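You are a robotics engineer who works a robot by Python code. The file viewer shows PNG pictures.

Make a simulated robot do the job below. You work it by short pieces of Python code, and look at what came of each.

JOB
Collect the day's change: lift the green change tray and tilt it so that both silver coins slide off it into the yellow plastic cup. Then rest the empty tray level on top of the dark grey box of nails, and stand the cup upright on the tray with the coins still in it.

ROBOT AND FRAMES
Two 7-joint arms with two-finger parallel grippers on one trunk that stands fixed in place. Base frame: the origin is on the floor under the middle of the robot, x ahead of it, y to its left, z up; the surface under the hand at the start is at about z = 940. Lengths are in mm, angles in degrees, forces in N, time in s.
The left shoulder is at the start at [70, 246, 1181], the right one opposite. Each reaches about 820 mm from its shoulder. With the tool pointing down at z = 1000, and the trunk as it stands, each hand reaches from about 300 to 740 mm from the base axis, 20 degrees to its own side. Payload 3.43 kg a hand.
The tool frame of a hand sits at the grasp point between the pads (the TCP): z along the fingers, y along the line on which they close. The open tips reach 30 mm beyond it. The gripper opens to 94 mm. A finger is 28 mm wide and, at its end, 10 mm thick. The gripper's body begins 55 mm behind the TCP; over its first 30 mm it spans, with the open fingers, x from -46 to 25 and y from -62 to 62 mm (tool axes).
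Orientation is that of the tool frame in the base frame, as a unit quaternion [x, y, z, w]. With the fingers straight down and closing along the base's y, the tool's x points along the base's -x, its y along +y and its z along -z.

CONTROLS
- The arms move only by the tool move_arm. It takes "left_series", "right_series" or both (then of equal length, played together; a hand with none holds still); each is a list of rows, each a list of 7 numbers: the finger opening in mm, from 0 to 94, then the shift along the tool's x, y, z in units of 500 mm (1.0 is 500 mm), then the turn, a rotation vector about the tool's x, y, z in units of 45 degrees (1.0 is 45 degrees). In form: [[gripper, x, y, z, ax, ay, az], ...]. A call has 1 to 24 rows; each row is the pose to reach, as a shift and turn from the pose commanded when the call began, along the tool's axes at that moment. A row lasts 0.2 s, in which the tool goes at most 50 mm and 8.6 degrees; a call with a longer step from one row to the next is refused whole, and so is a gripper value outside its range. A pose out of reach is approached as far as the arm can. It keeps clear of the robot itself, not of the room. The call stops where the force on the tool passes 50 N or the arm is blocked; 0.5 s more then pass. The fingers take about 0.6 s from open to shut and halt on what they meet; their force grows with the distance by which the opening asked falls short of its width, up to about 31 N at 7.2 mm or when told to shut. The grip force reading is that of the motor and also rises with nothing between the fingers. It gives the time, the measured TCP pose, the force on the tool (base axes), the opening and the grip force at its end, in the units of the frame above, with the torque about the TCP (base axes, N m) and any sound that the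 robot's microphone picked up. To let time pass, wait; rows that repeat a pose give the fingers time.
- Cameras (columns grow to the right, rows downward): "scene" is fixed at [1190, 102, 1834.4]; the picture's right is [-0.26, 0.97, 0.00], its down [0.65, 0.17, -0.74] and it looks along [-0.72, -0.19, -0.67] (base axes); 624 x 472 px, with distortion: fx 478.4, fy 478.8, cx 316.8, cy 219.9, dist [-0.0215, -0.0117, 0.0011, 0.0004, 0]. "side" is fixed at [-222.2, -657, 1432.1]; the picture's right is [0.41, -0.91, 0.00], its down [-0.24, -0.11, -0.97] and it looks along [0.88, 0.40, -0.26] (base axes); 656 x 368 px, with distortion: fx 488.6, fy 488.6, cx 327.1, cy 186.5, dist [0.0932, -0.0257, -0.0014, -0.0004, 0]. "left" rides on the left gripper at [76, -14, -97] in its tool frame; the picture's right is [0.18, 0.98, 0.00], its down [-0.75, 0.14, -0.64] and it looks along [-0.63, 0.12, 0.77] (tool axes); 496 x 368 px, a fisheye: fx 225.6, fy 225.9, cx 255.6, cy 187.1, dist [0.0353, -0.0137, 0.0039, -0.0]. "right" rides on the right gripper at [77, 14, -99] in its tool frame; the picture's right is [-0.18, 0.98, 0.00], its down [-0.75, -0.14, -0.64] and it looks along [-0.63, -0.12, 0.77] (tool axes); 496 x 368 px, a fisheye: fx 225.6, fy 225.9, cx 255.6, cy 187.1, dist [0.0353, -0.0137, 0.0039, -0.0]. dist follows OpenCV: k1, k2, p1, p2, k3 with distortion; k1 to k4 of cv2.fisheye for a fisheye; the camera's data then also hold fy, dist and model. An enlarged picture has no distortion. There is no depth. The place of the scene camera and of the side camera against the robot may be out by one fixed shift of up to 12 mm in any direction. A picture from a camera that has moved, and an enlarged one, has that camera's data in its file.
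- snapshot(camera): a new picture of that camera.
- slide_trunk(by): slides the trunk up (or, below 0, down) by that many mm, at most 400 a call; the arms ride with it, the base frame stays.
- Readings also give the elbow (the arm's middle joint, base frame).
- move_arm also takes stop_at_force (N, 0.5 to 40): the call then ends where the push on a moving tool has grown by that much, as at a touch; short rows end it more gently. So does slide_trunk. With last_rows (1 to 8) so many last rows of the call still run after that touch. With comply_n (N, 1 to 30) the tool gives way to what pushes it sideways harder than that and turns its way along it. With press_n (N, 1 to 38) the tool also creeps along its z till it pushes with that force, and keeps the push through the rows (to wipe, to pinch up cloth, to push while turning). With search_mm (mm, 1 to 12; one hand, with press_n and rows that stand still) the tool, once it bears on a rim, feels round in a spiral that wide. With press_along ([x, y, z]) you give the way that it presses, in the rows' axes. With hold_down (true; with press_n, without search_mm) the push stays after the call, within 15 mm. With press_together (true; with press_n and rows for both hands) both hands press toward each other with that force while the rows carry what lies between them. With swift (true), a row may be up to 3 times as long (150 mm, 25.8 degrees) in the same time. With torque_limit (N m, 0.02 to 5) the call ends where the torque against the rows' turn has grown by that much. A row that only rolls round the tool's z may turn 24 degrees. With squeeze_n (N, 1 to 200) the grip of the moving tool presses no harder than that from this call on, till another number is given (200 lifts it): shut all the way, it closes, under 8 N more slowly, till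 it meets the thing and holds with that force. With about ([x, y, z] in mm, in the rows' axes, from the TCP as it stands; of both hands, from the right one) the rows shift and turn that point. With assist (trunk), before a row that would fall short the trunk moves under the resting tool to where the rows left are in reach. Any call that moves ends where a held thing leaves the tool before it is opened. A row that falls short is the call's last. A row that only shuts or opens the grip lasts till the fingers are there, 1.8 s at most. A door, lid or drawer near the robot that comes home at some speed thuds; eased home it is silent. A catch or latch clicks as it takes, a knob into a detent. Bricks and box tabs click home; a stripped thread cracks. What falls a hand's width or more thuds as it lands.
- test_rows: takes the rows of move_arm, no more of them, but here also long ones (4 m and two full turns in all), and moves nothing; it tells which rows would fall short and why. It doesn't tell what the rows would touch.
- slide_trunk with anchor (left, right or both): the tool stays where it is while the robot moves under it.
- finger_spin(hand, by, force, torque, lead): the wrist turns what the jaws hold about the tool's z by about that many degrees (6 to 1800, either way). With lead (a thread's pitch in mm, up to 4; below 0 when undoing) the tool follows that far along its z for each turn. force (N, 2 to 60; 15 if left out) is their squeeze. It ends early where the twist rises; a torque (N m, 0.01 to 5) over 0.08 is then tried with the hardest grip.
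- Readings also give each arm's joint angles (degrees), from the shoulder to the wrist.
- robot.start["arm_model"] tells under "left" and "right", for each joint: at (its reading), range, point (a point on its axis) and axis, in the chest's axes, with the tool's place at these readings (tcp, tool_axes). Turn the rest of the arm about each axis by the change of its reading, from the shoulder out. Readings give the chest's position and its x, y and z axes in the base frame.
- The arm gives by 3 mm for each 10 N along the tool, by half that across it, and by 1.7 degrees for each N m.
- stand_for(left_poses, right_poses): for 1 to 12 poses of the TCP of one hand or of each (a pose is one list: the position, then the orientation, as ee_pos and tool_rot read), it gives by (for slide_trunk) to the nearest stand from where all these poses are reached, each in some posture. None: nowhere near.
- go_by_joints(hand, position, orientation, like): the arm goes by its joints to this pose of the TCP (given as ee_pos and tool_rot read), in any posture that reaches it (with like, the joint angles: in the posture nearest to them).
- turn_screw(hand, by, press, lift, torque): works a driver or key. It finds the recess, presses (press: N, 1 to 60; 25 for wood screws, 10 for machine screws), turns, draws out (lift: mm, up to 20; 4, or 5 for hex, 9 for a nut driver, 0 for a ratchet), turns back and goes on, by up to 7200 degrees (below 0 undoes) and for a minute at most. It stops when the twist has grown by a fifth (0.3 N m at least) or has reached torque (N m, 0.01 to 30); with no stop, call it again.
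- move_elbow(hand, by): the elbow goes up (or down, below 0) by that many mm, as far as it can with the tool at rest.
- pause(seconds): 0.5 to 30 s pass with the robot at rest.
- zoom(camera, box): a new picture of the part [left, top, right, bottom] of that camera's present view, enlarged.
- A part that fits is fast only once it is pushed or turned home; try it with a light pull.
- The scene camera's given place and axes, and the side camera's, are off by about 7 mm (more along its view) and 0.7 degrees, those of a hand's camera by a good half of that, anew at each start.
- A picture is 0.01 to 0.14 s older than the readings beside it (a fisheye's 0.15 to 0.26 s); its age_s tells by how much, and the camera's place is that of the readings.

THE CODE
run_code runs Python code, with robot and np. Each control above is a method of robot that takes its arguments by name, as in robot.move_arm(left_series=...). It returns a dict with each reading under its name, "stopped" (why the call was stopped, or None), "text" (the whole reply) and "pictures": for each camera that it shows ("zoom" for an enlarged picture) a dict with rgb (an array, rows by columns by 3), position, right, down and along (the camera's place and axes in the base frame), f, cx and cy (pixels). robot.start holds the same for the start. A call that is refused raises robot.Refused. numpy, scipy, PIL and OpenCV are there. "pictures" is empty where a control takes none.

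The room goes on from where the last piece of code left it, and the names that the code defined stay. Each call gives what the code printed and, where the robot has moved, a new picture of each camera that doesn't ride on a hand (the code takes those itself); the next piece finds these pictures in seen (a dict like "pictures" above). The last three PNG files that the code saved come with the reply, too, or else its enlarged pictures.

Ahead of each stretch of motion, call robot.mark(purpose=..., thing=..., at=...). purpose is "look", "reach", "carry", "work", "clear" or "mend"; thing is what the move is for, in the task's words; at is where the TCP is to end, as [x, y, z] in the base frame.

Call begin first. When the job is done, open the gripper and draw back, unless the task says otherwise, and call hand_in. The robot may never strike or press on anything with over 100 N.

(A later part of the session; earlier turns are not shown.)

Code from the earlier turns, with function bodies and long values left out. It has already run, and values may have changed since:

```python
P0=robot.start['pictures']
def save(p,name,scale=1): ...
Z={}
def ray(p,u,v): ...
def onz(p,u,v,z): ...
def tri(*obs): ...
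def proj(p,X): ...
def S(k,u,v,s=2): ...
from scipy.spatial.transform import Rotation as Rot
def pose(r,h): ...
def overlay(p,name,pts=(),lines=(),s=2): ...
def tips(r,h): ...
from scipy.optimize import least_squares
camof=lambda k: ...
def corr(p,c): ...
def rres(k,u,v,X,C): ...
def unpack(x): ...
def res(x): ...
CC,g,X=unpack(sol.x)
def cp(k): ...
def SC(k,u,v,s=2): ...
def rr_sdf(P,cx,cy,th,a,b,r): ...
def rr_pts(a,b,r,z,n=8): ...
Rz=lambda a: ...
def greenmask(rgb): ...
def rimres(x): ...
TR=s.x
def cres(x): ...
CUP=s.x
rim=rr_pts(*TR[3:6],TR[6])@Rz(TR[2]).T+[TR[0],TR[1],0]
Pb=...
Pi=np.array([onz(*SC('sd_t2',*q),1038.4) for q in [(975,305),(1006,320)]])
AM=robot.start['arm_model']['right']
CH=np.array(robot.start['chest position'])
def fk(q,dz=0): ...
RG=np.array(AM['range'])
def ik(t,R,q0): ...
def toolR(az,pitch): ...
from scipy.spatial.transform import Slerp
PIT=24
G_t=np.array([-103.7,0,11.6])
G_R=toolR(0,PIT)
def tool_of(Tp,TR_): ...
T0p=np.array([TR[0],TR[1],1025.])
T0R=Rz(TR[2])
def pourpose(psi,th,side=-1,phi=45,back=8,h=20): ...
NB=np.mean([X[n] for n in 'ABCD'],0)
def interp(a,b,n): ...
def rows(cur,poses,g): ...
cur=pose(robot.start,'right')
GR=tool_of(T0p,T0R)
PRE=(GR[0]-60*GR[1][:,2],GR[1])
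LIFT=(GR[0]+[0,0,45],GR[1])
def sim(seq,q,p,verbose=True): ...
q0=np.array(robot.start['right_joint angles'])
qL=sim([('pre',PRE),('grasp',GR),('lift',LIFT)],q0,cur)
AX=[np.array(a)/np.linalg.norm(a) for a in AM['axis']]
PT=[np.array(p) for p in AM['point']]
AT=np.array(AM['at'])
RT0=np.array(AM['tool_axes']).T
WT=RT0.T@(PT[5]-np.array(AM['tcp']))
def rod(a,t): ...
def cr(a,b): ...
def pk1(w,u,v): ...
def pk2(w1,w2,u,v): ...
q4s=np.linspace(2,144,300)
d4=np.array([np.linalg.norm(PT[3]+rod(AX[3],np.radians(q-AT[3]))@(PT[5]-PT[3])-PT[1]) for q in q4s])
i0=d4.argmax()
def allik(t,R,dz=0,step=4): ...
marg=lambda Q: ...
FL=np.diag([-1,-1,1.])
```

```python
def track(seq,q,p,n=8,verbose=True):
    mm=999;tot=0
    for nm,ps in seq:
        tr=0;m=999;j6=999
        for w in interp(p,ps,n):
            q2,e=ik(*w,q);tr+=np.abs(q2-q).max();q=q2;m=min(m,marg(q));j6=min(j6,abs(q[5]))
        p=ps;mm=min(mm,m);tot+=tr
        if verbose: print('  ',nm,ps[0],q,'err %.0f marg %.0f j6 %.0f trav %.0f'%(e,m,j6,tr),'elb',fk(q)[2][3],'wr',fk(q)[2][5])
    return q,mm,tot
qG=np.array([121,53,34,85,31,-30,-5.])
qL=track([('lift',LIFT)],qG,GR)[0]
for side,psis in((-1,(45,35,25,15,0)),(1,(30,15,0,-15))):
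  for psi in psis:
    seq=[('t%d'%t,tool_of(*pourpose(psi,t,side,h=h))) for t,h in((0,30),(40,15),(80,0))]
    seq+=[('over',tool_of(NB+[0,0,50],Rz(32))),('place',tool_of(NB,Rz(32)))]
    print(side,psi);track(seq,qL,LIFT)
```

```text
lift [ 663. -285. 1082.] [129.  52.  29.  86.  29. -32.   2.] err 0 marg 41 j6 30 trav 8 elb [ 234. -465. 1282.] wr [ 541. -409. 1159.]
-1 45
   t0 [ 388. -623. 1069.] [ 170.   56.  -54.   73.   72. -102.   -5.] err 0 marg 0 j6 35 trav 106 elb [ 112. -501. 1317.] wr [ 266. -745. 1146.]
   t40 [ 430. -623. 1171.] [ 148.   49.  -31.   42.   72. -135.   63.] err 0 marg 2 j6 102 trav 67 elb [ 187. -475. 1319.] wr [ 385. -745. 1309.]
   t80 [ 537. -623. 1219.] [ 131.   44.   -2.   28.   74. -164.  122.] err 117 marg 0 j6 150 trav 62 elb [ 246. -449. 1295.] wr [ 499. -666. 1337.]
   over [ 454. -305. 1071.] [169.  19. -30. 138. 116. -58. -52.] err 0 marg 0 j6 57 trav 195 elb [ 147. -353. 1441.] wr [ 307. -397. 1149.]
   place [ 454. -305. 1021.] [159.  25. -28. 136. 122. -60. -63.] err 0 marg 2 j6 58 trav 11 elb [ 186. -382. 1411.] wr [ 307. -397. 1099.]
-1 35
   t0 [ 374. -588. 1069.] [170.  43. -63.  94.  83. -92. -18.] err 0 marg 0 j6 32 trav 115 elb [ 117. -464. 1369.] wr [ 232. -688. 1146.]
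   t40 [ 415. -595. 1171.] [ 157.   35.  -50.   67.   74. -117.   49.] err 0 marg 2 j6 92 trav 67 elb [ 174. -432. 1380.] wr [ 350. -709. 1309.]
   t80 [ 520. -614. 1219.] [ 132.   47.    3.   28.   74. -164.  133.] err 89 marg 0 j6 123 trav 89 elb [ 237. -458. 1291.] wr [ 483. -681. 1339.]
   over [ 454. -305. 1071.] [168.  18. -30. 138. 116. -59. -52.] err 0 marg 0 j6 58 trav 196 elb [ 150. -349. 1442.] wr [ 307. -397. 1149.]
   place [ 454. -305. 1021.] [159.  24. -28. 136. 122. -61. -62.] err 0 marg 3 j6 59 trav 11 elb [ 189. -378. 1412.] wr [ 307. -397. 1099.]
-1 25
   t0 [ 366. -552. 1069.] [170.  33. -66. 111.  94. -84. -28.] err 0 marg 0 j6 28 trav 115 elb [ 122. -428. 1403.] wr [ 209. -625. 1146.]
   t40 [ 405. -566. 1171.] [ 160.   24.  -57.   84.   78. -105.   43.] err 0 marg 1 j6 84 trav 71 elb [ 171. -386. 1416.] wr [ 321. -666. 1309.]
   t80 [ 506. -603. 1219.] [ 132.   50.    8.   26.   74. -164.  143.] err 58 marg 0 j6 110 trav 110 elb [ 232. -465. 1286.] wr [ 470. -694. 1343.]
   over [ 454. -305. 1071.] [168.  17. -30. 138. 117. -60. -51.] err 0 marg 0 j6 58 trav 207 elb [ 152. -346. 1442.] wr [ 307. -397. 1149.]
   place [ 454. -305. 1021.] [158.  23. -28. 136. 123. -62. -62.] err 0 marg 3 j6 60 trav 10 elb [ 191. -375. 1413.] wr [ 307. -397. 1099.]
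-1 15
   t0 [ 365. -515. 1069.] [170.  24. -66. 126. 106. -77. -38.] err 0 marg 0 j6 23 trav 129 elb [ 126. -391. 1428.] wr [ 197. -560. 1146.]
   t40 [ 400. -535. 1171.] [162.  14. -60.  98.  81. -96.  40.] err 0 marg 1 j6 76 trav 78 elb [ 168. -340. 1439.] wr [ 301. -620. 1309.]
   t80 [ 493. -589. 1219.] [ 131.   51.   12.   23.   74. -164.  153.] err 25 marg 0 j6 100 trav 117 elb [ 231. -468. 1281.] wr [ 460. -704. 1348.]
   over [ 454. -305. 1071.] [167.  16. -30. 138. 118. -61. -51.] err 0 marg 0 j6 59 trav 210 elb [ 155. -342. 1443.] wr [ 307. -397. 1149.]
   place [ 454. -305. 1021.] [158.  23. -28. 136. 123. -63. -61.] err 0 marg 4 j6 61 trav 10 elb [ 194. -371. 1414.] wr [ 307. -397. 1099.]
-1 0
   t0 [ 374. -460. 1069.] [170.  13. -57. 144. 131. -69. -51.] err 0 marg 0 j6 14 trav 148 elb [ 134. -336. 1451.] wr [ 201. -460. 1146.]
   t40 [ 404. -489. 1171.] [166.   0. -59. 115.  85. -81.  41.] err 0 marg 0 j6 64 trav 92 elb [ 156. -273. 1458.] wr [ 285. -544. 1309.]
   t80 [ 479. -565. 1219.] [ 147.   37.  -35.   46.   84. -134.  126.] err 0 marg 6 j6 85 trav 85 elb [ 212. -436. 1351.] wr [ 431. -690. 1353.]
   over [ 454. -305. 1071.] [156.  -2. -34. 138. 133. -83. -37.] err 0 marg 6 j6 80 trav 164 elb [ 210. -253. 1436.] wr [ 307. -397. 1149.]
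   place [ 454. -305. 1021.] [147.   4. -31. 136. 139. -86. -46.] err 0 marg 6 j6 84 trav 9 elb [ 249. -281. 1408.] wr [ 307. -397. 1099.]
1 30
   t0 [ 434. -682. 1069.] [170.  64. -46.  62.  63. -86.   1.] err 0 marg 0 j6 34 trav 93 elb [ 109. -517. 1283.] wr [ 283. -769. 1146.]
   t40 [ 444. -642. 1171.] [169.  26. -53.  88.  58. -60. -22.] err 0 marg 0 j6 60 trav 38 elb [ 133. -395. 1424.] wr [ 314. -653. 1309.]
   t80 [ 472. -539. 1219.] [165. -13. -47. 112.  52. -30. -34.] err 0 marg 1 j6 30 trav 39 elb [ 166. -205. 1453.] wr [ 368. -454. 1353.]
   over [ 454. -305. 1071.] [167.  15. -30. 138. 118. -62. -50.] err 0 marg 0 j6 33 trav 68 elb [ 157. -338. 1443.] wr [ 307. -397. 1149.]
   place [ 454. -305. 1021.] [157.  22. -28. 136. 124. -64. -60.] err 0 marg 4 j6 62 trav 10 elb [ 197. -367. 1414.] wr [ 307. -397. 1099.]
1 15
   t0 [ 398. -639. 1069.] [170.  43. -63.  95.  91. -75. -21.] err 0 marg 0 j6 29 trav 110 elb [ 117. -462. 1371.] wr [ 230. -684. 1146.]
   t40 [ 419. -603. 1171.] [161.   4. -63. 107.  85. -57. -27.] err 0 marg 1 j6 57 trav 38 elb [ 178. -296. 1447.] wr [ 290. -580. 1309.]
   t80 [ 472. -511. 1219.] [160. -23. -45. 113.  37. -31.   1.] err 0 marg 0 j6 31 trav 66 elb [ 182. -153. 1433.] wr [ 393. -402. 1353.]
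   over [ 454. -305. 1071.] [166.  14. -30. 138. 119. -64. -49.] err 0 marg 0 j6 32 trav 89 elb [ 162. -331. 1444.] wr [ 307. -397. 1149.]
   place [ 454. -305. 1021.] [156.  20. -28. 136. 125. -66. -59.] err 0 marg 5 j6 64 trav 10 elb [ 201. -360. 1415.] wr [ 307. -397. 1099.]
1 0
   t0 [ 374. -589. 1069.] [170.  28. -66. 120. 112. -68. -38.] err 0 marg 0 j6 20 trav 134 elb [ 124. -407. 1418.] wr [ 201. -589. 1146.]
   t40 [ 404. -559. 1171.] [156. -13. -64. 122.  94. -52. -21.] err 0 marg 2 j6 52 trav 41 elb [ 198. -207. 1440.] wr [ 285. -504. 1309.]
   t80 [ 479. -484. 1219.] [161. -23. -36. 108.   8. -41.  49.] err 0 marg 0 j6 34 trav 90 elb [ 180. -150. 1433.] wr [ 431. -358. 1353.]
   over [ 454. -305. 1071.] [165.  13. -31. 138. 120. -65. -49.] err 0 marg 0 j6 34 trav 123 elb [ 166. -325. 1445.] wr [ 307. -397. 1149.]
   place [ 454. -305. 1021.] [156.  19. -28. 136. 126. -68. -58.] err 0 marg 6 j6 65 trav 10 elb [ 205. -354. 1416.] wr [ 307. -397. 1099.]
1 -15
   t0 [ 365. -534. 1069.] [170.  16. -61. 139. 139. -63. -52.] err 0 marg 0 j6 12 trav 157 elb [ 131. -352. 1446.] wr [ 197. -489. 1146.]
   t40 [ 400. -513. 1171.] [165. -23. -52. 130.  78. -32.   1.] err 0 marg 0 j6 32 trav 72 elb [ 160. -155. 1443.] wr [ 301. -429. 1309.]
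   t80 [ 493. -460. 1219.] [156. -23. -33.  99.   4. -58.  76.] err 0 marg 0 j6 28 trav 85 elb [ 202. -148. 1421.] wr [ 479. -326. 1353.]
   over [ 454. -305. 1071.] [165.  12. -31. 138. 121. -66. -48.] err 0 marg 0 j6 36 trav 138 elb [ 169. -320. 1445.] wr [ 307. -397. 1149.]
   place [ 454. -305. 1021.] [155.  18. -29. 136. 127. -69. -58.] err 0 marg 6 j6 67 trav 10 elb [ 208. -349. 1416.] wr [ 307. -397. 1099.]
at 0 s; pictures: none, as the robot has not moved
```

```python
import time
def marg2(Q):
    M=np.minimum(Q-RG[:,0],RG[:,1]-Q);M[...,3]+=30;return M.min(-1)
def dp(poses,dz=0,jump=28,step=6):
    prev=None;hist=[]
    for ps in poses:
        Q=allik(*ps,dz,step)
        if len(Q)==0: return -1,None
        m=marg2(Q)
        if prev is None: val=m;bp=None
        else:
            D=np.abs(Q[:,None]-prev[None]).max(-1);V=np.where(D<jump,np.minimum(val[None],m[:,None])-D*.002,-99);bp=V.argmax(1);val=V.max(1)
        hist.append((Q,bp));prev=Q
    i=val.argmax();best=val[i];path=[]
    for Q,bp in hist[::-1]:
        path.append(Q[i]);i=bp[i] if bp is not None else 0
    return best,np.array(path[::-1])
t0=time.time()
for side,prs in((-1,((45,-15),(30,-15),(15,-15),(15,0),(5,5),(15,-30))),(1,((60,60),(45,45),(30,30),(15,15),(30,60),(45,70)))):
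  for p0,p1 in prs:
    tl=[tool_of(*pourpose(p0+(p1-p0)*t/80,t,side,h=30-t*.37)) for t in range(0,81,10)]
    poses=[GR,LIFT]+interp(LIFT,tl[0],10)+tl[1:]+interp(tl[-1],tool_of(NB+[0,0,50],Rz(40)),12)+[tool_of(NB,Rz(40))]
    b,path=dp(poses)
    print(side,p0,p1,round(b),*( [path[i] for i in(0,11,19,-1)] if path is not None else []))
print(time.time()-t0)
```

```text
-1 45 -15 14 [129.  13. -14.  85. 111. -67. -23.] [ 134.   41.  -62.   73.  127. -133.    0.] [ 144.   15.  -62.   71.  110. -127.  116.] [ 136.   -5.  -38.  128.  144. -104.  -31.]
-1 30 -15 14 [129.  13. -14.  85. 111. -67. -23.] [ 139.   26.  -68.  103.  129. -121.  -14.] [ 149.   19.  -56.   71.   98. -120.  114.] [ 136.   -5.  -38.  128.  144. -104.  -31.]
-1 15 -15 14 [129.  13. -14.  85. 111. -67. -23.] [ 139.   12.  -68.  126.  140. -114.  -20.] [ 149.   19.  -56.   71.   98. -120.  114.] [ 136.   -5.  -38.  128.  144. -104.  -31.]
-1 15 0 15 [129.  13. -14.  85. 111. -67. -23.] [ 139.   12.  -68.  126.  140. -114.  -20.] [ 145.   36.  -38.   46.   89. -136.  126.] [ 136.   -5.  -38.  128.  144. -104.  -31.]
-1 5 5 -99 [ -63.  124. -140.   85.   21.  -29.    1.] [ -60.   33. -110.  139.  -80.  -49.   86.] [ -43.  120. -146.   33.   37. -146.  152.] [   2.    5. -146.  128.  -78. -114.   83.]
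-1 15 -30 9 [129.  13. -14.  85. 111. -67. -23.] [ 139.   12.  -68.  126.  140. -114.  -20.] [ 156.    9.  -56.   89.   91. -100.  111.] [ 136.   -5.  -38.  128.  144. -104.  -31.]
1 60 60 -1
1 45 45 -1
1 30 30 39 [ 92.  64.  76.  85. -21. -31.  31.] [120. 103.  64.  62.  -8. -84.  33.] [ 110.   92.  100.  112.  -81. -112.   77.] [ 95. 106.  70. 128. -47. -24.  43.]
1 15 15 25 [ 92.  64.  76.  85. -21. -31.  31.] [ 96. 122.  82.  95. -21. -53.  35.] [ 143.   84.   64.  113.  -75. -128.  105.] [133. 116.  40. 128. -65. -39.  61.]
1 30 60 39 [ 92.  64.  76.  85. -21. -31.  31.] [ 92. 101.  82.  62.   2. -81.  27.] [110.  95. 100.  95. -69. -90.  24.] [ 95. 106.  70. 128. -47. -24.  43.]
1 45 70 -1
2.549433946609497
at 0 s; pictures: none, as the robot has not moved
```

```python
qG=np.array([96,63,72,85,-17,-31,29.])
for p0,p1 in((30,30),(28,45),(25,40)):
    seq=[('lift',LIFT)]+[('t%d'%t,tool_of(*pourpose(p0+(p1-p0)*t/80,t,1,h=h))) for t,h in((0,30),(40,15),(80,0))]
    seq+=[('over',tool_of(NB+[0,0,50],Rz(40))),('place',tool_of(NB,Rz(40)))]
    print(p0,p1);track(seq,qG,GR)
PRE2=(GR[0]-85*GR[1][:,2]+[0,0,35],GR[1])
qP,e=ik(*PRE2,qG);print(PRE2[0],qP,e)
for u in np.linspace(0,1,11):
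    t,R,pts=fk(q0+(qP-q0)*u);print(t,R[:,2]*100,pts[3],pts[5])
```

```text
30 30
   lift [ 663. -285. 1082.] [103.  64.  69.  86. -21. -33.  37.] err 0 marg 58 j6 31 trav 8 elb [ 220. -495. 1206.] wr [ 541. -409. 1159.]
   t0 [ 434. -682. 1069.] [109. 102.  71.  62.  -4. -83.  30.] err 0 marg 44 j6 36 trav 63 elb [  42. -536. 1161.] wr [ 283. -769. 1146.]
   t40 [ 444. -642. 1171.] [107. 104.  98.  88. -54. -88.  53.] err 0 marg 42 j6 80 trav 50 elb [  31. -535. 1174.] wr [ 314. -653. 1309.]
   t80 [ 472. -539. 1219.] [ 105.   92.  104.  112.  -81. -112.   77.] err 0 marg 32 j6 89 trav 33 elb [  85. -537. 1193.] wr [ 368. -454. 1353.]
   over [ 463. -317. 1071.] [105. 109.  71. 130. -54. -34.  61.] err 0 marg 14 j6 34 trav 78 elb [  10. -530. 1155.] wr [ 330. -428. 1149.]
   place [ 463. -317. 1021.] [105. 107.  61. 128. -52. -27.  48.] err 0 marg 14 j6 27 trav 12 elb [  14. -531. 1151.] wr [ 330. -428. 1099.]
28 45
   lift [ 663. -285. 1082.] [103.  64.  69.  86. -21. -33.  37.] err 0 marg 58 j6 31 trav 8 elb [ 220. -495. 1206.] wr [ 541. -409. 1159.]
   t0 [ 428. -677. 1069.] [110. 106.  72.  68.  -8. -79.  32.] err 0 marg 41 j6 36 trav 61 elb [  26. -533. 1156.] wr [ 275. -758. 1146.]
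   t40 [ 459. -656. 1171.] [110.  98.  95.  78. -48. -91.  44.] err 0 marg 42 j6 79 trav 40 elb [  57. -537. 1179.] wr [ 331. -682. 1309.]
   t80 [ 480. -566. 1219.] [111.  96. 100. 106. -78. -97.  50.] err 0 marg 38 j6 91 trav 30 elb [  67. -538. 1185.] wr [ 357. -511. 1353.]
   over [ 463. -317. 1071.] [107. 109.  70. 130. -54. -34.  61.] err 0 marg 14 j6 34 trav 68 elb [  10. -530. 1152.] wr [ 330. -429. 1149.]
   place [ 463. -317. 1021.] [107. 108.  60. 128. -53. -27.  49.] err 0 marg 14 j6 27 trav 12 elb [  14. -530. 1149.] wr [ 330. -428. 1099.]
25 40
   lift [ 663. -285. 1082.] [103.  64.  69.  86. -21. -33.  37.] err 0 marg 58 j6 31 trav 8 elb [ 220. -495. 1206.] wr [ 541. -409. 1159.]
   t0 [ 421. -669. 1069.] [110. 110.  73.  75. -14. -74.  34.] err 0 marg 37 j6 35 trav 59 elb [   4. -528. 1148.] wr [ 263. -742. 1146.]
   t40 [ 450. -648. 1171.] [106. 102.  98.  84. -52. -89.  50.] err 0 marg 37 j6 74 trav 38 elb [  40. -536. 1177.] wr [ 320. -664. 1309.]
   t80 [ 476. -557. 1219.] [ 106.   95.  104.  108.  -80. -101.   59.] err 0 marg 36 j6 89 trav 28 elb [  70. -538. 1189.] wr [ 359. -491. 1353.]
   over [ 463. -317. 1071.] [104. 108.  72. 130. -53. -33.  60.] err 0 marg 14 j6 33 trav 71 elb [  10. -530. 1157.] wr [ 330. -429. 1149.]
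   place [ 463. -317. 1021.] [104. 107.  63. 128. -51. -26.  48.] err 0 marg 14 j6 26 trav 12 elb [  15. -531. 1153.] wr [ 330. -428. 1099.]
[ 609. -340. 1106.] [106.  78.  72.  94. -25. -42.  43.] 0.01355898367691551
[ 358. -466. 1335.] [   0.    0. -100.] [ 174. -195. 1448.] [ 358. -466. 1525.]
[ 362. -528. 1249.] [-38. -23. -90.] [ 207. -239. 1438.] [ 434. -485. 1420.]
[ 396. -576. 1177.] [-46. -51. -73.] [ 234. -281. 1420.] [ 484. -479. 1315.]
[ 465. -591. 1102.] [-25. -72. -65.] [ 254. -321. 1394.] [ 512. -455. 1225.]
[ 547. -557. 1027.] [ 12. -71. -69.] [ 267. -360. 1364.] [ 525. -421. 1158.]
[ 621. -480.  978.] [ 48. -48. -73.] [ 270. -395. 1331.] [ 529. -389. 1117.]
[ 667. -387.  972.] [ 73. -11. -68.] [ 265. -429. 1298.] [ 530. -367. 1101.]
[ 683. -314. 1005.] [ 81.  25. -53.] [ 251. -459. 1266.] [ 528. -362. 1105.]
[ 671. -280. 1053.] [ 78.  51. -37.] [ 227. -485. 1238.] [ 524. -378. 1123.]
[ 642. -289. 1091.] [ 69.  65. -31.] [ 195. -507. 1214.] [ 511. -413. 1150.]
[ 609. -340. 1106.] [ 64.  65. -41.] [ 157. -524. 1196.] [ 487. -464. 1183.]
at 0 s; pictures: none, as the robot has not moved
```

```python
from scipy.optimize import minimize
def fkf(q):
    R=np.eye(3);t=np.zeros(3)
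    for i in range(7):
        Ri=rod(AX[i],np.radians(q[i]-AT[i]));t=R@(PT[i]-Ri@PT[i])+t;R=R@Ri
    return R@np.array(AM['tcp'])+t+CH,R@RT0
ang=lambda A,B:np.degrees(np.arccos(np.clip((np.trace(A.T@B)-1)/2,-1,1)))
def plan_mid(qP):
    def cost(qm):
        P=[fkf(q0+(qm-q0)*u) for u in np.linspace(0,1,9)];e=fkf(qP)
        L=sum(np.linalg.norm(a[0]-b[0])+2*ang(a[1],b[1]) for a,b in zip(P,P[1:]+[e]))
        L+=sum(max(0,1180-p[0][2])**2 for p in P)*.2+max(0,30-np.sign(qP[5])*qm[5])**2*2+max(0,22-marg(qm))**2*2+1.5*np.linalg.norm(qm-qP)
        return L
    s=minimize(cost,qP,method='Powell');return s.x,s.fun
qP2,_=ik(PRE2[0],PRE2[1]@FL,np.array([79,64,94,85,128,35,23.]))
for qq in(qP,qP2):
    qm,c=plan_mid(qq);print('target',qq,'mid',qm,c)
    for u in np.linspace(0,1,9):
        t,R,pts=fk(q0+(qm-q0)*u);print(t,R[:,2]*100,R[:,0]*100,pts[3],pts[5])
```

```text
target [106.  78.  72.  94. -25. -42.  43.] mid [141.  60.  30.  77.  -4. -36.  48.] 1508.260579092062
[ 358. -466. 1335.] [   0.    0. -100.] [-100.    0.   -0.] [ 174. -195. 1448.] [ 358. -466. 1525.]
[ 353. -551. 1284.] [-33. -32. -89.] [-84. -34.  43.] [ 192. -239. 1445.] [ 415. -490. 1453.]
[ 397. -622. 1255.] [-33. -66. -68.] [-39. -56.  73.] [ 207. -283. 1436.] [ 460. -497. 1384.]
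[ 489. -654. 1226.] [ -2. -85. -52.] [ 16. -52.  84.] [ 217. -324. 1420.] [ 492. -492. 1326.]
[ 594. -630. 1197.] [ 42. -79. -45.] [ 53. -19.  82.] [ 223. -364. 1400.] [ 515. -480. 1282.]
[ 676. -563. 1180.] [ 77. -49. -40.] [58. 29. 76.] [ 223. -400. 1375.] [ 530. -469. 1256.]
[ 713. -483. 1179.] [ 93.  -9. -36.] [32. 69. 65.] [ 218. -434. 1348.] [ 537. -465. 1246.]
[ 707. -425. 1184.] [ 90.  25. -35.] [-9. 90. 43.] [ 207. -463. 1319.] [ 536. -474. 1250.]
[ 675. -414. 1181.] [ 79.  44. -42.] [-44.  89.  10.] [ 190. -489. 1289.] [ 525. -497. 1261.]
target [ 85.  79.  96.  94. 124.  45.  25.] mid [148.  25.   1.  65. 142.  99.  66.] 936.2236194583975
[ 358. -466. 1335.] [   0.    0. -100.] [-100.    0.   -0.] [ 174. -195. 1448.] [ 358. -466. 1525.]
[ 388. -467. 1302.] [  -8.    2. -100.] [-98. -17.   7.] [ 186. -218. 1447.] [ 403. -471. 1491.]
[ 417. -464. 1271.] [-13.   4. -99.] [-93. -34.  11.] [ 197. -241. 1443.] [ 442. -471. 1459.]
[ 445. -456. 1242.] [-16.   5. -99.] [-86. -50.  11.] [ 207. -264. 1437.] [ 475. -466. 1430.]
[ 471. -445. 1218.] [-16.   7. -98.] [-76. -64.   8.] [ 216. -285. 1430.] [ 503. -458. 1405.]
[ 497. -431. 1198.] [-15.  10. -98.] [-65. -76.   2.] [ 223. -307. 1422.] [ 525. -449. 1386.]
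[ 522. -416. 1185.] [-11.  13. -99.] [-54. -84.  -5.] [ 229. -328. 1412.] [ 542. -441. 1373.]
[ 545. -401. 1179.] [ -5.  18. -98.] [-42. -90. -14.] [ 233. -348. 1401.] [ 555. -435. 1366.]
[ 567. -389. 1181.] [  2.  24. -97.] [-30. -93. -23.] [ 235. -367. 1389.] [ 563. -434. 1365.]
at 0 s; pictures: none, as the robot has not moved
```

```python
G_R=toolR(0,PIT)@FL
GR=tool_of(T0p,T0R);PRE=(GR[0]-60*GR[1][:,2],GR[1]);LIFT=(GR[0]+[0,0,45],GR[1]);PRE2=(GR[0]-85*GR[1][:,2]+[0,0,35],GR[1])
for u in np.linspace(0,1,11):
    t,R,pts=fk(q0+(qP2-q0)*u);print(t,R[:,2]*100,pts[3],pts[5])
for p0,p1 in((30,30),(28,45),(28,60)):
    seq=[('pre',PRE),('gr',GR),('lift',LIFT)]+[('t%d'%t,tool_of(*pourpose(p0+(p1-p0)*t/80,t,1,h=h))) for t,h in((0,30),(40,15),(80,0))]
    seq+=[('over',tool_of(NB+[0,0,50],Rz(40))),('place',tool_of(NB,Rz(40)))]
    print(p0,p1);track(seq,qP2,PRE2)
    r=robot.test_rows(right_series=rows(cur,[PRE2]+[s[1] for s in seq],40));print('   ',r['text'],{k:v for k,v in r.items() if k not in('text',)})
```

```text
[ 358. -466. 1335.] [   0.    0. -100.] [ 174. -195. 1448.] [ 358. -466. 1525.]
[ 404. -459. 1217.] [-26.   8. -96.] [ 217. -238. 1433.] [ 452. -475. 1400.]
[ 426. -428. 1106.] [-43.  14. -89.] [ 252. -279. 1406.] [ 507. -454. 1276.]
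[ 432. -377. 1015.] [-52.  19. -83.] [ 278. -318. 1372.] [ 531. -413. 1173.]
[ 434. -314.  951.] [-54.  27. -80.] [ 293. -356. 1334.] [ 536. -365. 1103.]
[ 441. -251.  919.] [-49.  39. -78.] [ 296. -391. 1294.] [ 534. -325. 1067.]
[ 461. -202.  918.] [-38.  54. -75.] [ 288. -425. 1257.] [ 533. -305. 1060.]
[ 497. -180.  941.] [-18.  69. -70.] [ 268. -456. 1224.] [ 532. -311. 1075.]
[ 543. -197.  984.] [  7.  78. -63.] [ 239. -483. 1198.] [ 529. -344. 1103.]
[ 585. -253. 1039.] [ 36.  77. -53.] [ 201. -507. 1182.] [ 516. -399. 1139.]
[ 609. -340. 1106.] [ 64.  65. -41.] [ 156. -525. 1177.] [ 487. -464. 1183.]
30 30
   pre [ 625. -324. 1061.] [ 80.  74.  95.  92. 129.  39.  21.] err 0 marg 35 j6 39 trav 6 elb [ 175. -518. 1165.] wr [ 503. -448. 1138.]
   gr [ 663. -285. 1037.] [ 79.  64.  94.  85. 128.  35.  23.] err 0 marg 36 j6 35 trav 10 elb [ 219. -495. 1153.] wr [ 541. -409. 1114.]
   lift [ 663. -285. 1082.] [ 85.  65.  93.  86. 123.  38.  29.] err 0 marg 37 j6 35 trav 6 elb [ 218. -498. 1170.] wr [ 541. -409. 1159.]
   t0 [ 434. -682. 1069.] [ 81. 101.  90.  62. 140.  80. -21.] err 0 marg 23 j6 40 trav 61 elb [  44. -537. 1185.] wr [ 284. -769. 1146.]
   t40 [ 444. -642. 1171.] [ 73. 107. 122.  88.  89.  77.   4.] err 0 marg 25 j6 74 trav 51 elb [  16. -531. 1214.] wr [ 314. -653. 1309.]
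   t80 [ 472. -539. 1219.] [ 61.  94. 147. 112.  31. 108.   7.] err 0 marg 0 j6 78 trav 58 elb [  78. -537. 1206.] wr [ 368. -454. 1353.]
   over [ 463. -317. 1071.] [ 82. 107.  91. 130. 122.  27.  37.] err 0 marg 5 j6 27 trav 95 elb [  13. -532. 1190.] wr [ 330. -428. 1149.]
   place [ 463. -317. 1021.] [ 84. 105.  80. 128. 129.  21.  26.] err 0 marg 14 j6 21 trav 11 elb [  22. -534. 1182.] wr [ 330. -429. 1099.]
    right hand would fall short: row 1, 2, 3, 4, 5, 6, 7, 8, 9 (row 1: joint 1, 5 at its end (1 is at the shoulder); short by 339.0 mm and 134.0 degrees; another posture of the arm reaches the last pose; with assist the robot looks for a place from which the rows are in reach) {'stopped': None, 'right hand would fall short': 'row 1, 2, 3, 4, 5, 6, 7, 8, 9 (row 1: joint 1, 5 at its end (1 is at the shoulder); short by 339.0 mm and 134.0 degrees; another posture of the arm reaches the last pose; with assist the robot looks for a place from which the rows are in reach)', 'pictures': {}}
28 45
   pre [ 625. -324. 1061.] [ 80.  74.  95.  92. 129.  39.  21.] err 0 marg 35 j6 39 trav 6 elb [ 175. -518. 1165.] wr [ 503. -448. 1138.]
   gr [ 663. -285. 1037.] [ 79.  64.  94.  85. 128.  35.  23.] err 0 marg 36 j6 35 trav 10 elb [ 219. -495. 1153.] wr [ 541. -409. 1114.]
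   lift [ 663. -285. 1082.] [ 85.  65.  93.  86. 123.  38.  29.] err 0 marg 37 j6 35 trav 6 elb [ 218. -498. 1170.] wr [ 541. -409. 1159.]
   t0 [ 428. -677. 1069.] [ 82. 104.  89.  68. 141.  76. -18.] err 0 marg 23 j6 40 trav 59 elb [  28. -535. 1186.] wr [ 275. -758. 1146.]
   t40 [ 459. -656. 1171.] [ 77. 100. 122.  78.  87.  85.  -9.] err 0 marg 25 j6 75 trav 54 elb [  48. -536. 1203.] wr [ 331. -682. 1309.]
   t80 [ 480. -566. 1219.] [ 73.  99. 134. 106.  49.  91.  -5.] err 0 marg 13 j6 84 trav 38 elb [  55. -536. 1207.] wr [ 357. -511. 1353.]
   over [ 463. -317. 1071.] [ 85. 107.  88. 130. 120.  28.  38.] err 0 marg 14 j6 28 trav 76 elb [  13. -532. 1186.] wr [ 330. -429. 1149.]
   place [ 463. -317. 1021.] [ 86. 105.  78. 128. 127.  22.  27.] err 0 marg 14 j6 22 trav 11 elb [  21. -534. 1179.] wr [ 330. -429. 1099.]
    right hand would fall short: row 1, 2, 3, 4, 5, 6, 7, 8, 9 (row 1: joint 1, 5 at its end (1 is at the shoulder); short by 339.0 mm and 134.0 degrees; another posture of the arm reaches the last pose; with assist the robot looks for a place from which the rows are in reach) {'stopped': None, 'right hand would fall short': 'row 1, 2, 3, 4, 5, 6, 7, 8, 9 (row 1: joint 1, 5 at its end (1 is at the shoulder); short by 339.0 mm and 134.0 degrees; another posture of the arm reaches the last pose; with assist the robot looks for a place from which the rows are in reach)', 'pictures': {}}
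28 60
   pre [ 625. -324. 1061.] [ 80.  74.  95.  92. 129.  39.  21.] err 0 marg 35 j6 39 trav 6 elb [ 175. -518. 1165.] wr [ 503. -448. 1138.]
   gr [ 663. -285. 1037.] [ 79.  64.  94.  85. 128.  35.  23.] err 0 marg 36 j6 35 trav 10 elb [ 219. -495. 1153.] wr [ 541. -409. 1114.]
   lift [ 663. -285. 1082.] [ 85.  65.  93.  86. 123.  38.  29.] err 0 marg 37 j6 35 trav 6 elb [ 218. -498. 1170.] wr [ 541. -409. 1159.]
   t0 [ 428. -677. 1069.] [ 82. 104.  89.  68. 141.  76. -18.] err 0 marg 23 j6 40 trav 59 elb [  28. -535. 1186.] wr [ 275. -758. 1146.]
   t40 [ 477. -671. 1171.] [ 86.  91. 118.  64.  81.  96. -25.] err 0 marg 29 j6 77 trav 59 elb [  92. -537. 1194.] wr [ 353. -713. 1309.]
   t80 [ 494. -590. 1219.] [ 87.  96. 121.  95.  61.  87. -27.] err 0 marg 26 j6 87 trav 31 elb [  65. -537. 1197.] wr [ 361. -568. 1353.]
   over [ 463. -317. 1071.] [ 89. 107.  84. 130. 118.  29.  39.] err 0 marg 14 j6 29 trav 79 elb [  12. -532. 1179.] wr [ 330. -429. 1149.]
   place [ 463. -317. 1021.] [ 90. 106.  74. 128. 124.  23.  29.] err 0 marg 14 j6 23 trav 10 elb [  20. -533. 1173.] wr [ 330. -429. 1099.]
    right hand would fall short: row 1, 2, 3, 4, 5, 6, 7, 8, 9 (row 1: joint 1, 5 at its end (1 is at the shoulder); short by 339.0 mm and 134.0 degrees; another posture of the arm reaches the last pose; with assist the robot looks for a place from which the rows are in reach) {'stopped': None, 'right hand would fall short': 'row 1, 2, 3, 4, 5, 6, 7, 8, 9 (row 1: joint 1, 5 at its end (1 is at the shoulder); short by 339.0 mm and 134.0 degrees; another posture of the arm reaches the last pose; with assist the robot looks for a place from which the rows are in reach)', 'pictures': {}}
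at 0 s; pictures: scene, side
```

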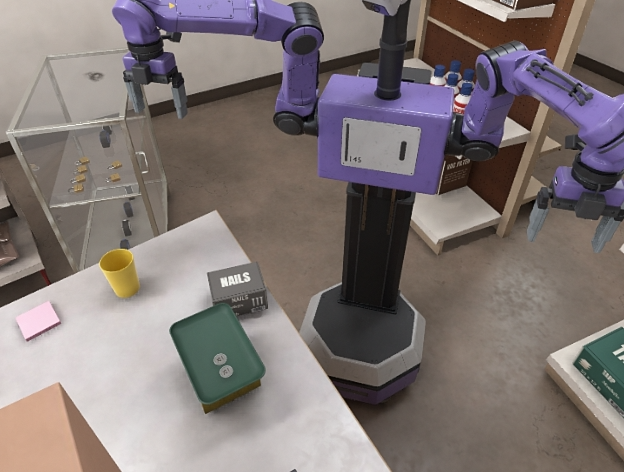

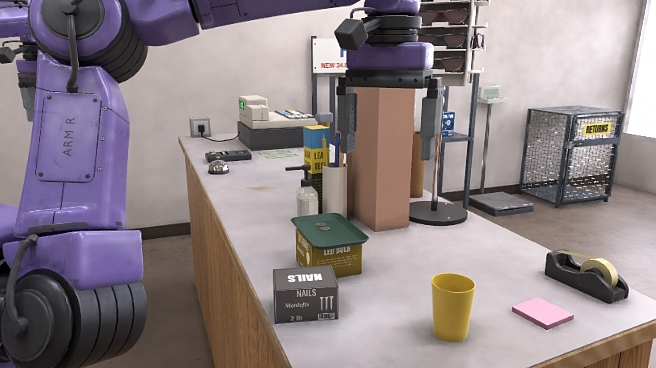

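```python
G_R=toolR(0,PIT)
GR=tool_of(T0p,T0R);PRE=(GR[0]-60*GR[1][:,2],GR[1]);LIFT=(GR[0]+[0,0,45],GR[1]);PRE2=(GR[0]-85*GR[1][:,2]+[0,0,35],GR[1])
HPTS=np.array([[x,y,z] for x in(-14,14) for y in(-60,60) for z in(30,-70)]+[[95,14,-99]])
seq=[('pre',PRE),('gr',GR),('lift',LIFT)]+[('t%d'%t,tool_of(*pourpose(28+17*t/80,t,1,h=h))) for t,h in((0,30),(40,15),(80,0))]
for zz in(1150,1180,1210):
  for pit in(24,12):
    M=(np.array([610,-345,zz]),toolR(45.3,pit))
    for qm in allik(*M,step=12):
        if qm[5]<0 and 40<qm[2]<90 and qm[0]>0:
            P=[fkf(q0+(qm-q0)*u) for u in np.linspace(0,1,21)]
            low=min((p[0]+HPTS@p[1].T)[:,2].min() for p in P);L=sum(np.linalg.norm(a[0]-b[0]) for a,b in zip(P,P[1:]))
            d=P[-1][0]-P[0][0];d/=np.linalg.norm(d);dev=max(np.linalg.norm(np.cross(p[0]-P[0][0],d)) for p in P)
            print(zz,pit,qm,'low',int(low),'tcp',int(min(p[0][2] for p in P)),'L',int(L),'dev',int(dev),'marg',int(track(seq,qm,M,n=5,verbose=False)[1]))
```

```text
1150 24 [133.  74.  46.  93. -16. -44.  42.] low 1021 tcp 1073 L 814 dev 250 marg 38
1150 24 [124.  76.  58.  93. -22. -45.  46.] low 995 tcp 1044 L 851 dev 242 marg 38
1150 24 [114.  77.  70.  93. -26. -47.  50.] low 967 tcp 1014 L 898 dev 235 marg 38
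1150 24 [103.  78.  82.  93. -30. -48.  53.] low 939 tcp 985 L 952 dev 231 marg 38
1150 12 [130.  77.  46.  94.   4. -37.  18.] low 972 tcp 1025 L 812 dev 259 marg 35
1150 12 [119.  79.  58.  94.  -2. -38.  22.] low 946 tcp 998 L 847 dev 254 marg 38
1150 12 [109.  80.  70.  94.  -7. -38.  26.] low 918 tcp 967 L 891 dev 249 marg 38
1150 12 [ 98.  80.  82.  94. -11. -39.  29.] low 892 tcp 938 L 941 dev 246 marg 38
1180 24 [137.  73.  46.  92. -17. -47.  47.] low 1052 tcp 1102 L 815 dev 250 marg 36
1180 24 [127.  75.  58.  92. -23. -48.  51.] low 1025 tcp 1071 L 854 dev 243 marg 38
1180 24 [117.  76.  70.  92. -27. -50.  55.] low 997 tcp 1041 L 903 dev 238 marg 38
1180 24 [107.  77.  82.  92. -30. -52.  57.] low 966 tcp 1010 L 958 dev 235 marg 38
1180 12 [133.  77.  46.  94.  -0. -39.  25.] low 1002 tcp 1054 L 813 dev 261 marg 36
1180 12 [123.  79.  58.  94.  -6. -40.  30.] low 975 tcp 1024 L 849 dev 258 marg 38
1180 12 [113.  80.  70.  94. -11. -40.  33.] low 946 tcp 994 L 894 dev 255 marg 38
1180 12 [102.  80.  82.  94. -14. -41.  36.] low 919 tcp 965 L 946 dev 253 marg 38
1210 24 [140.  72.  46.  90. -17. -50.  51.] low 1083 tcp 1130 L 814 dev 249 marg 33
1210 24 [131.  74.  58.  90. -22. -52.  55.] low 1055 tcp 1100 L 856 dev 244 marg 38
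1210 24 [121.  75.  70.  90. -27. -53.  59.] low 1026 tcp 1069 L 907 dev 239 marg 38
1210 24 [111.  76.  82.  90. -30. -55.  61.] low 996 tcp 1037 L 963 dev 238 marg 38
1210 12 [137.  76.  46.  93.  -3. -41.  31.] low 1033 tcp 1082 L 813 dev 262 marg 35
1210 12 [127.  78.  58.  93.  -9. -42.  36.] low 1004 tcp 1052 L 850 dev 260 marg 38
1210 12 [117.  79.  70.  93. -13. -43.  39.] low 976 tcp 1022 L 897 dev 259 marg 38
1210 12 [107.  79.  82.  93. -17. -43.  42.] low 946 tcp 992 L 950 dev 259 marg 38
at 0 s; pictures: none, as the robot has not moved
```

```python
def pathstats(qm,n=13):
    P=[fkf(q0+(qm-q0)*u) for u in np.linspace(0,1,n)]
    d=P[-1][0]-P[0][0];d/=np.linalg.norm(d);dev=max(np.linalg.norm(cr(p[0]-P[0][0],d)) for p in P)
    return P,dev,min(p[0][2] for p in P)
def cost(qm,j3min):
    P,dev,zl=pathstats(qm);e=PRE2
    L=sum(np.linalg.norm(a[0]-b[0])+2*ang(a[1],b[1]) for a,b in zip(P,P[1:]+[e]))
    L+=max(0,1175-P[-1][0][2])**2+max(0,P[-1][0][2]-35-zl)**2+max(0,dev-185)**2+max(0,32+qm[5])**2*2+max(0,22-marg(qm))**2*2+1.*np.linalg.norm(qm-qP)+max(0,j3min-qm[2])**2*2
    return L
for j3min in(20,40,55):
    s=minimize(cost,[135,70,50,85,-20,-40,50],args=(j3min,),method='BFGS');qm=s.x;P,dev,zl=pathstats(qm);M=P[-1]
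    print(qm,int(s.fun),'dev',int(dev),'zl',int(zl),M[0],M[1][:,2]*100,M[1][:,0]*100,fk(qm)[2][3]);track([('pre2',PRE2)]+seq,qm,M,n=6)
```

```text
[131.  58.  35.  68.   9. -32.  42.] 1475 dev 185 zl 1160 [ 708. -449. 1175.] [ 86.  39. -32.] [-32.  91.  25.] [ 212. -484. 1273.]
   pre2 [ 609. -340. 1106.] [138.  71.  32.  94.  -4. -37.  26.] err 0 marg 32 j6 32 trav 26 elb [ 161. -516. 1245.] wr [ 487. -464. 1183.]
   pre [ 625. -324. 1061.] [125.  68.  39.  92.   3. -32.  15.] err 0 marg 34 j6 32 trav 13 elb [ 187. -508. 1234.] wr [ 503. -448. 1138.]
   gr [ 663. -285. 1037.] [112.  59.  48.  85.  10. -29.   9.] err 0 marg 47 j6 29 trav 13 elb [ 234. -483. 1227.] wr [ 541. -409. 1114.]
   lift [ 663. -285. 1082.] [121.  58.  43.  86.   7. -30.  17.] err 0 marg 49 j6 29 trav 9 elb [ 227. -482. 1251.] wr [ 541. -409. 1159.]
   t0 [ 428. -677. 1069.] [138. 110.  58.  68. -22. -85.  41.] err 0 marg 30 j6 34 trav 74 elb [  32. -528. 1116.] wr [ 275. -758. 1146.]
   t40 [ 459. -656. 1171.] [136.  99.  73.  78. -51. -96.  47.] err 0 marg 34 j6 86 trav 30 elb [  65. -537. 1163.] wr [ 331. -682. 1309.]
   t80 [ 480. -566. 1219.] [ 136.   96.   76.  106.  -79. -100.   51.] err 0 marg 34 j6 96 trav 28 elb [  74. -538. 1175.] wr [ 357. -511. 1353.]
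[128.  59.  40.  69.   4. -32.  44.] 1477 dev 185 zl 1151 [ 710. -436. 1175.] [ 85.  41. -32.] [-35.  91.  23.] [ 214. -485. 1267.]
   pre2 [ 609. -340. 1106.] [135.  73.  37.  94.  -8. -38.  30.] err 0 marg 35 j6 32 trav 25 elb [ 159. -518. 1236.] wr [ 487. -464. 1183.]
   pre [ 625. -324. 1061.] [122.  69.  43.  92.  -1. -33.  18.] err 0 marg 37 j6 33 trav 13 elb [ 185. -510. 1228.] wr [ 503. -448. 1138.]
   gr [ 663. -285. 1037.] [110.  60.  51.  85.   6. -29.  12.] err 0 marg 50 j6 29 trav 12 elb [ 232. -485. 1221.] wr [ 541. -409. 1114.]
   lift [ 663. -285. 1082.] [119.  59.  46.  86.   3. -30.  20.] err 0 marg 51 j6 29 trav 9 elb [ 226. -484. 1245.] wr [ 541. -409. 1159.]
   t0 [ 428. -677. 1069.] [134. 109.  59.  68. -20. -84.  40.] err 0 marg 36 j6 34 trav 71 elb [  31. -529. 1122.] wr [ 275. -758. 1146.]
   t40 [ 459. -656. 1171.] [133.  99.  76.  78. -51. -95.  46.] err 0 marg 37 j6 85 trav 31 elb [  64. -537. 1165.] wr [ 331. -682. 1309.]
   t80 [ 480. -566. 1219.] [ 133.   96.   79.  106.  -79. -100.   50.] err 0 marg 37 j6 95 trav 28 elb [  73. -538. 1176.] wr [ 357. -511. 1353.]
[118.  57.  54.  63.  -6. -34.  47.] 1507 dev 169 zl 1139 [ 733. -417. 1175.] [ 85.  42. -32.] [-38.  91.  18.] [ 237. -475. 1249.]
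   pre2 [ 609. -340. 1106.] [124.  76.  51.  94. -17. -39.  36.] err 0 marg 46 j6 34 trav 31 elb [ 158. -522. 1217.] wr [ 487. -464. 1183.]
   pre [ 625. -324. 1061.] [114.  72.  54.  92. -10. -34.  25.] err 0 marg 48 j6 34 trav 11 elb [ 182. -514. 1211.] wr [ 503. -448. 1138.]
   gr [ 663. -285. 1037.] [104.  62.  60.  85.  -5. -29.  19.] err 0 marg 53 j6 29 trav 10 elb [ 229. -490. 1207.] wr [ 541. -409. 1114.]
   lift [ 663. -285. 1082.] [113.  62.  55.  86.  -8. -31.  27.] err 0 marg 57 j6 29 trav 9 elb [ 223. -490. 1228.] wr [ 541. -409. 1159.]
   t0 [ 428. -677. 1069.] [124. 107.  64.  68. -15. -82.  36.] err 0 marg 40 j6 35 trav 66 elb [  28. -531. 1137.] wr [ 275. -758. 1146.]
   t40 [ 459. -656. 1171.] [124.  98.  84.  78. -50. -94.  45.] err 0 marg 41 j6 82 trav 35 elb [  61. -537. 1171.] wr [ 331. -682. 1309.]
   t80 [ 480. -566. 1219.] [124.  96.  87. 106. -79. -99.  50.] err 0 marg 38 j6 94 trav 29 elb [  71. -538. 1180.] wr [ 357. -511. 1353.]
at 0 s; pictures: none, as the robot has not moved
```

```python
def show(r):
    print(r['stopped'],'t',r.get('t'),'pos',r['right_ee_pos'],'F',r['right_wrist_force'],'T',r['right_ft_torque'],'w',r['right_width'],'gf',r['right_finger_force'],'q',r['right_joint angles'],'elb',r['right_elbow'],'chest',r['chest position'])
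    print([l for l in r['text'].split('\n') if not l.startswith(('left','right_','chest','trunk','t:'))])
quat=lambda R:list(map(float,Rot.from_matrix(R).as_quat()))
fl=lambda v:[round(float(a),1) for a in v]
M=(np.array([625,-375,1180.]),toolR(38,24))
qm,_=ik(*M,np.array([133,70,46,88,-14,-42,48.]));print(qm,pathstats(qm)[1:])
robot.mark(purpose='reach',thing='green change tray',at=fl(GR[0]))
try:
    r=robot.go_by_joints(hand='right',position=fl(M[0]),orientation=quat(M[1]),like=fl(qm));show(r);cmd=M
    seqT=[PRE2]+[s[1] for s in seq]+[tool_of(NB+[0,0,50],Rz(40)),tool_of(NB,Rz(40))]
    print(robot.test_rows(right_series=rows(cmd,seqT,40))['text'])
except robot.Refused as e: print('refused',e)
```

```text
[139.  73.  44.  90. -22. -42.  51.] (np.float64(238.30535079813586), np.float64(1117.242639860298))
None t 4.6 pos [624.3, -377.0, 1180.5] F [0.5, 0.4, 0.0] T [0.02, -0.01, 0.02] w 94.3 gf 0.0 q [140.3, 72.6, 41.4, 89.4, -20.7, -41.9, 50.0] elb [152.7, -519.0, 1251.8] chest [-0.2, -0.6, 1181.8]
[]
every row is in reach
at 5 s; pictures: scene, side
```

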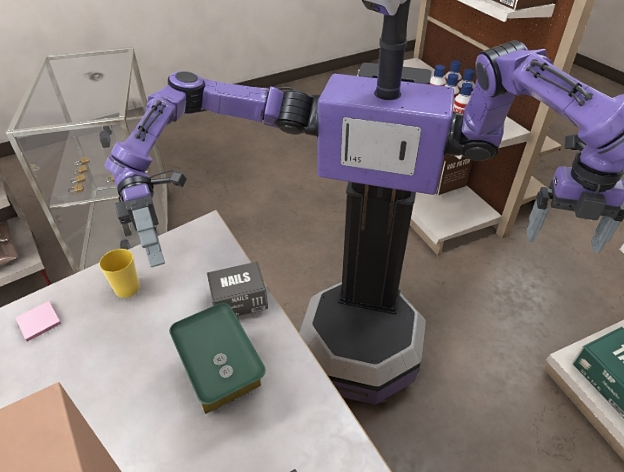

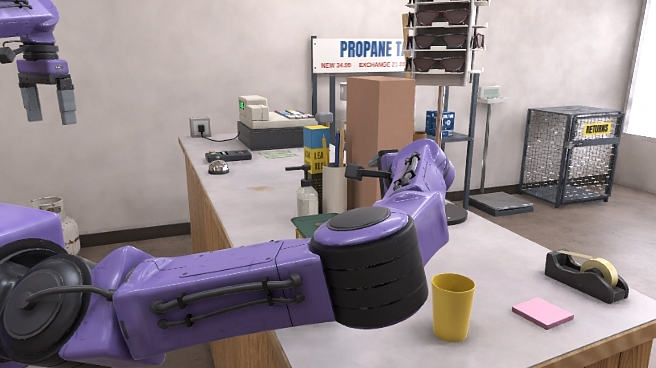

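```python
def zoomc(cam,box):
    p=robot.zoom(camera=cam,box=[int(b) for b in box])['pictures']['zoom'];return corr(p,CC[cam])
def zoomat(cam,X_,hw=50,hh=38):
    u,v=proj(corr(P0[cam],CC[cam]),X_)[0];H,W=P0[cam]['rgb'].shape[:2]
    return zoomc(cam,[max(0,u-hw),max(0,v-hh),min(W,u+hw),min(H,v+hh)])
def snap(cam): return corr(robot.snapshot(camera=cam)['pictures'][cam],CC[cam])
def tipsP(ps,w): return [ps[0]+ps[1]@np.array([x,sy*(w/2+.9),30]) for sy in(-1,1) for x in(-13.85,13.85)]
np.set_printoptions(precision=1)
me=pose(r,'right');print(me[0]-cmd[0],np.degrees(Rot.from_matrix(cmd[1].T@me[1]).as_rotvec()))
print(fkf(np.array(r['right_joint angles']))[0])
p=zoomat('scene',me[0],40,40);overlay(p,'a.png',tipsP(me,94.3))
p=snap('right');overlay(p,'b.png',lines=[rim])
```

```text
[-0.7 -2.   0.5] [0.1 0.1 0.2]
[ 625.1 -375.8 1180.4]
at 5 s; pictures: a.png, b.png
```

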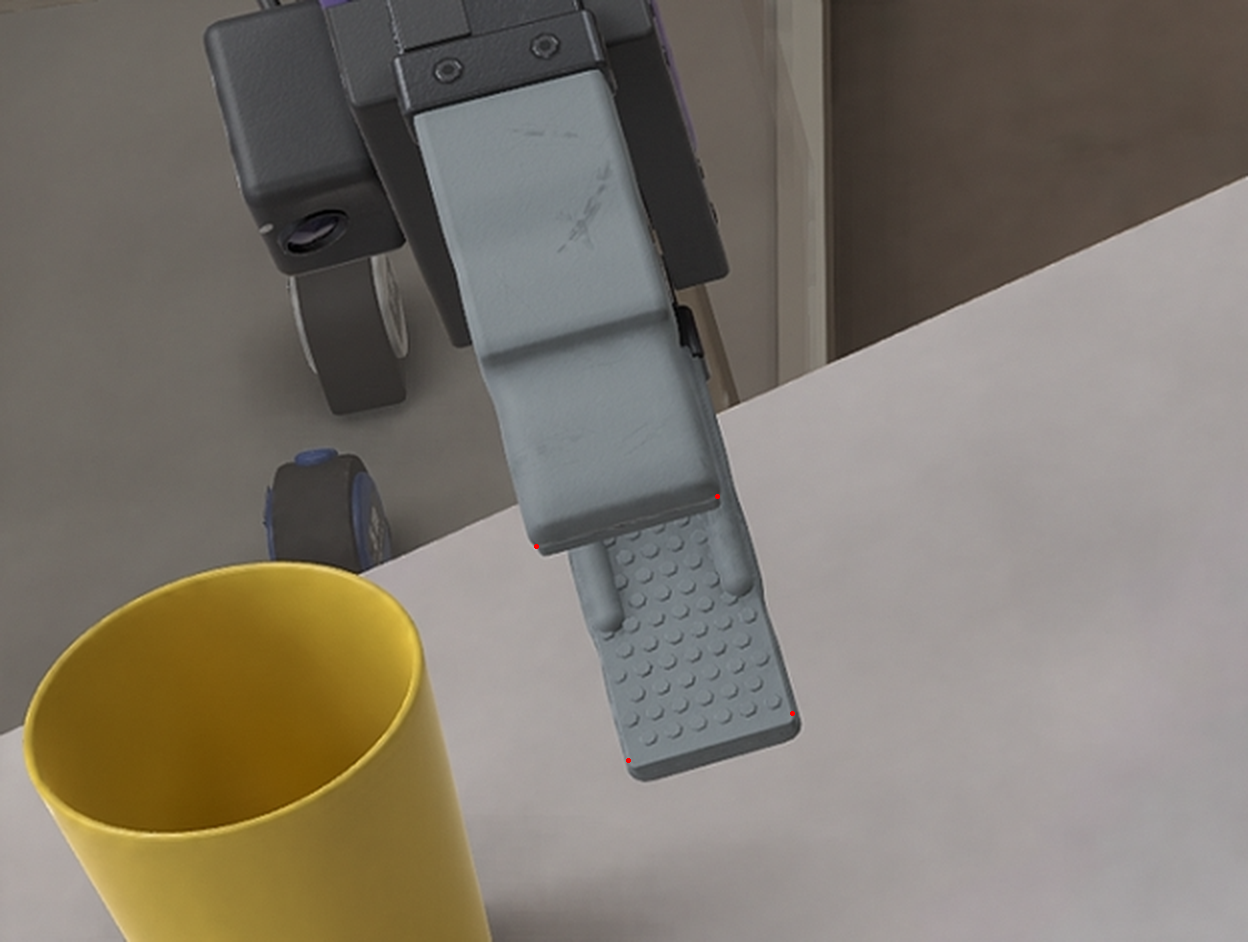

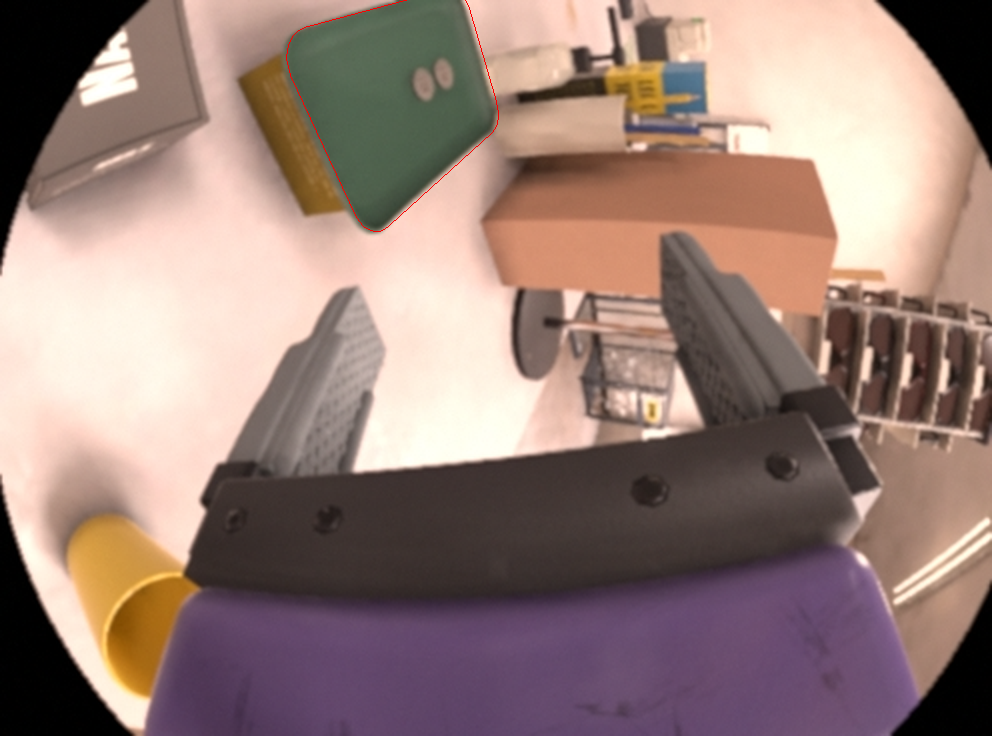

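```python
from math import comb
PIT=25;G_t=np.array([-104.5,0,12.4]);G_R=toolR(0,PIT);GR=tool_of(T0p,T0R)
def ease(n,k=.65):
    u=np.arange(1,n+1)/n;return (1-k)*u+k*(3*u*u-2*u**3)
def bez(a,ctrl,b,n,rot=(0,1),k=.65):
    C=np.array([a[0]]+list(ctrl)+[b[0]],float);m=len(C)-1;tt=np.linspace(0,1,300)
    B=sum(comb(m,i)*((1-tt)**(m-i)*tt**i)[:,None]*C[i] for i in range(m+1));s=np.r_[0,np.cumsum(np.linalg.norm(np.diff(B,axis=0),axis=1))];s/=s[-1]
    sl=Slerp([0,1],Rot.from_matrix([a[1],b[1]]))
    return [(np.array([np.interp(u,s,B[:,j]) for j in range(3)]),sl(np.clip((u-rot[0])/(rot[1]-rot[0]),0,1)).as_matrix()) for u in ease(n,k)]
def steps(P): 
    Q=[cmd]+list(P);return round(max(np.linalg.norm(a[0]-b[0]) for a,b in zip(Q,Q[1:])),1),round(max(ang(a[1],b[1]) for a,b in zip(Q,Q[1:])),1)
def go(P,g,**kw):
    global cmd,r,me
    r=robot.move_arm(right_series=rows(cmd,P,g),**kw);me=pose(r,'right');show(r)
    cmd=P[-1] if r['stopped'] is None else me
    print('off',me[0]-P[-1][0],np.degrees(Rot.from_matrix(P[-1][1].T@me[1]).as_rotvec()))
zt=GR[1][:,2]
P=bez(cmd,[GR[0]-85*zt,GR[0]-65*zt],GR,11,rot=(0,.55),k=.8)
gs=np.interp(np.arange(11),[0,4],[82,38])
for p_,g_ in zip(P,gs): print(GR[1].T@(p_[0]-GR[0]),g_)
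print(steps(P))
robot.mark(purpose='reach',thing='green change tray',at=fl(GR[0]))
go(P,gs)
p=zoomat('scene',me[0],45,35);overlay(p,'a.png',tipsP(me,r['right_width']),[rim])
p=zoomc('right',[190,70,330,210]);overlay(p,'b.png',tipsP(me,r['right_width']),lines=[rim])
```

```text
[ -33.8   85.7 -138.3] 82.0
[ -29.8   75.4 -131.7] 71.0
[ -24.3   61.5 -122.3] 60.0
[ -17.9   45.4 -110.4] 49.0
[-11.4  28.8 -96. ] 38.0
[ -5.6  14.1 -78.4] 38.0
[ -1.8   4.7 -57.9] 38.0
[ -0.4   1.  -37.4] 38.0
[ -0.    0.1 -19.8] 38.0
[-0.   0.  -6.9] 38.0
[0. 0. 0.] 38.0
(np.float64(23.6), np.float64(1.7))
None t 7.2 pos [662.7, -285.7, 1038.6] F [0.5, -0.5, 0.8] T [-0.01, 0.02, -0.03] w 38.0 gf 0.1 q [109.2, 60.4, 53.3, 84.6, -0.2, -29.1, 17.1] elb [230.8, -484.0, 1220.2] chest [-0.2, -0.4, 1181.8]
["right joints allow a turn about the tool's z of: [190.0, -220.0]"]
off [0.1 0.1 1.2] [-0.2  0.2  0.1]
at 7 s; pictures: scene, side, a.png, b.png
```

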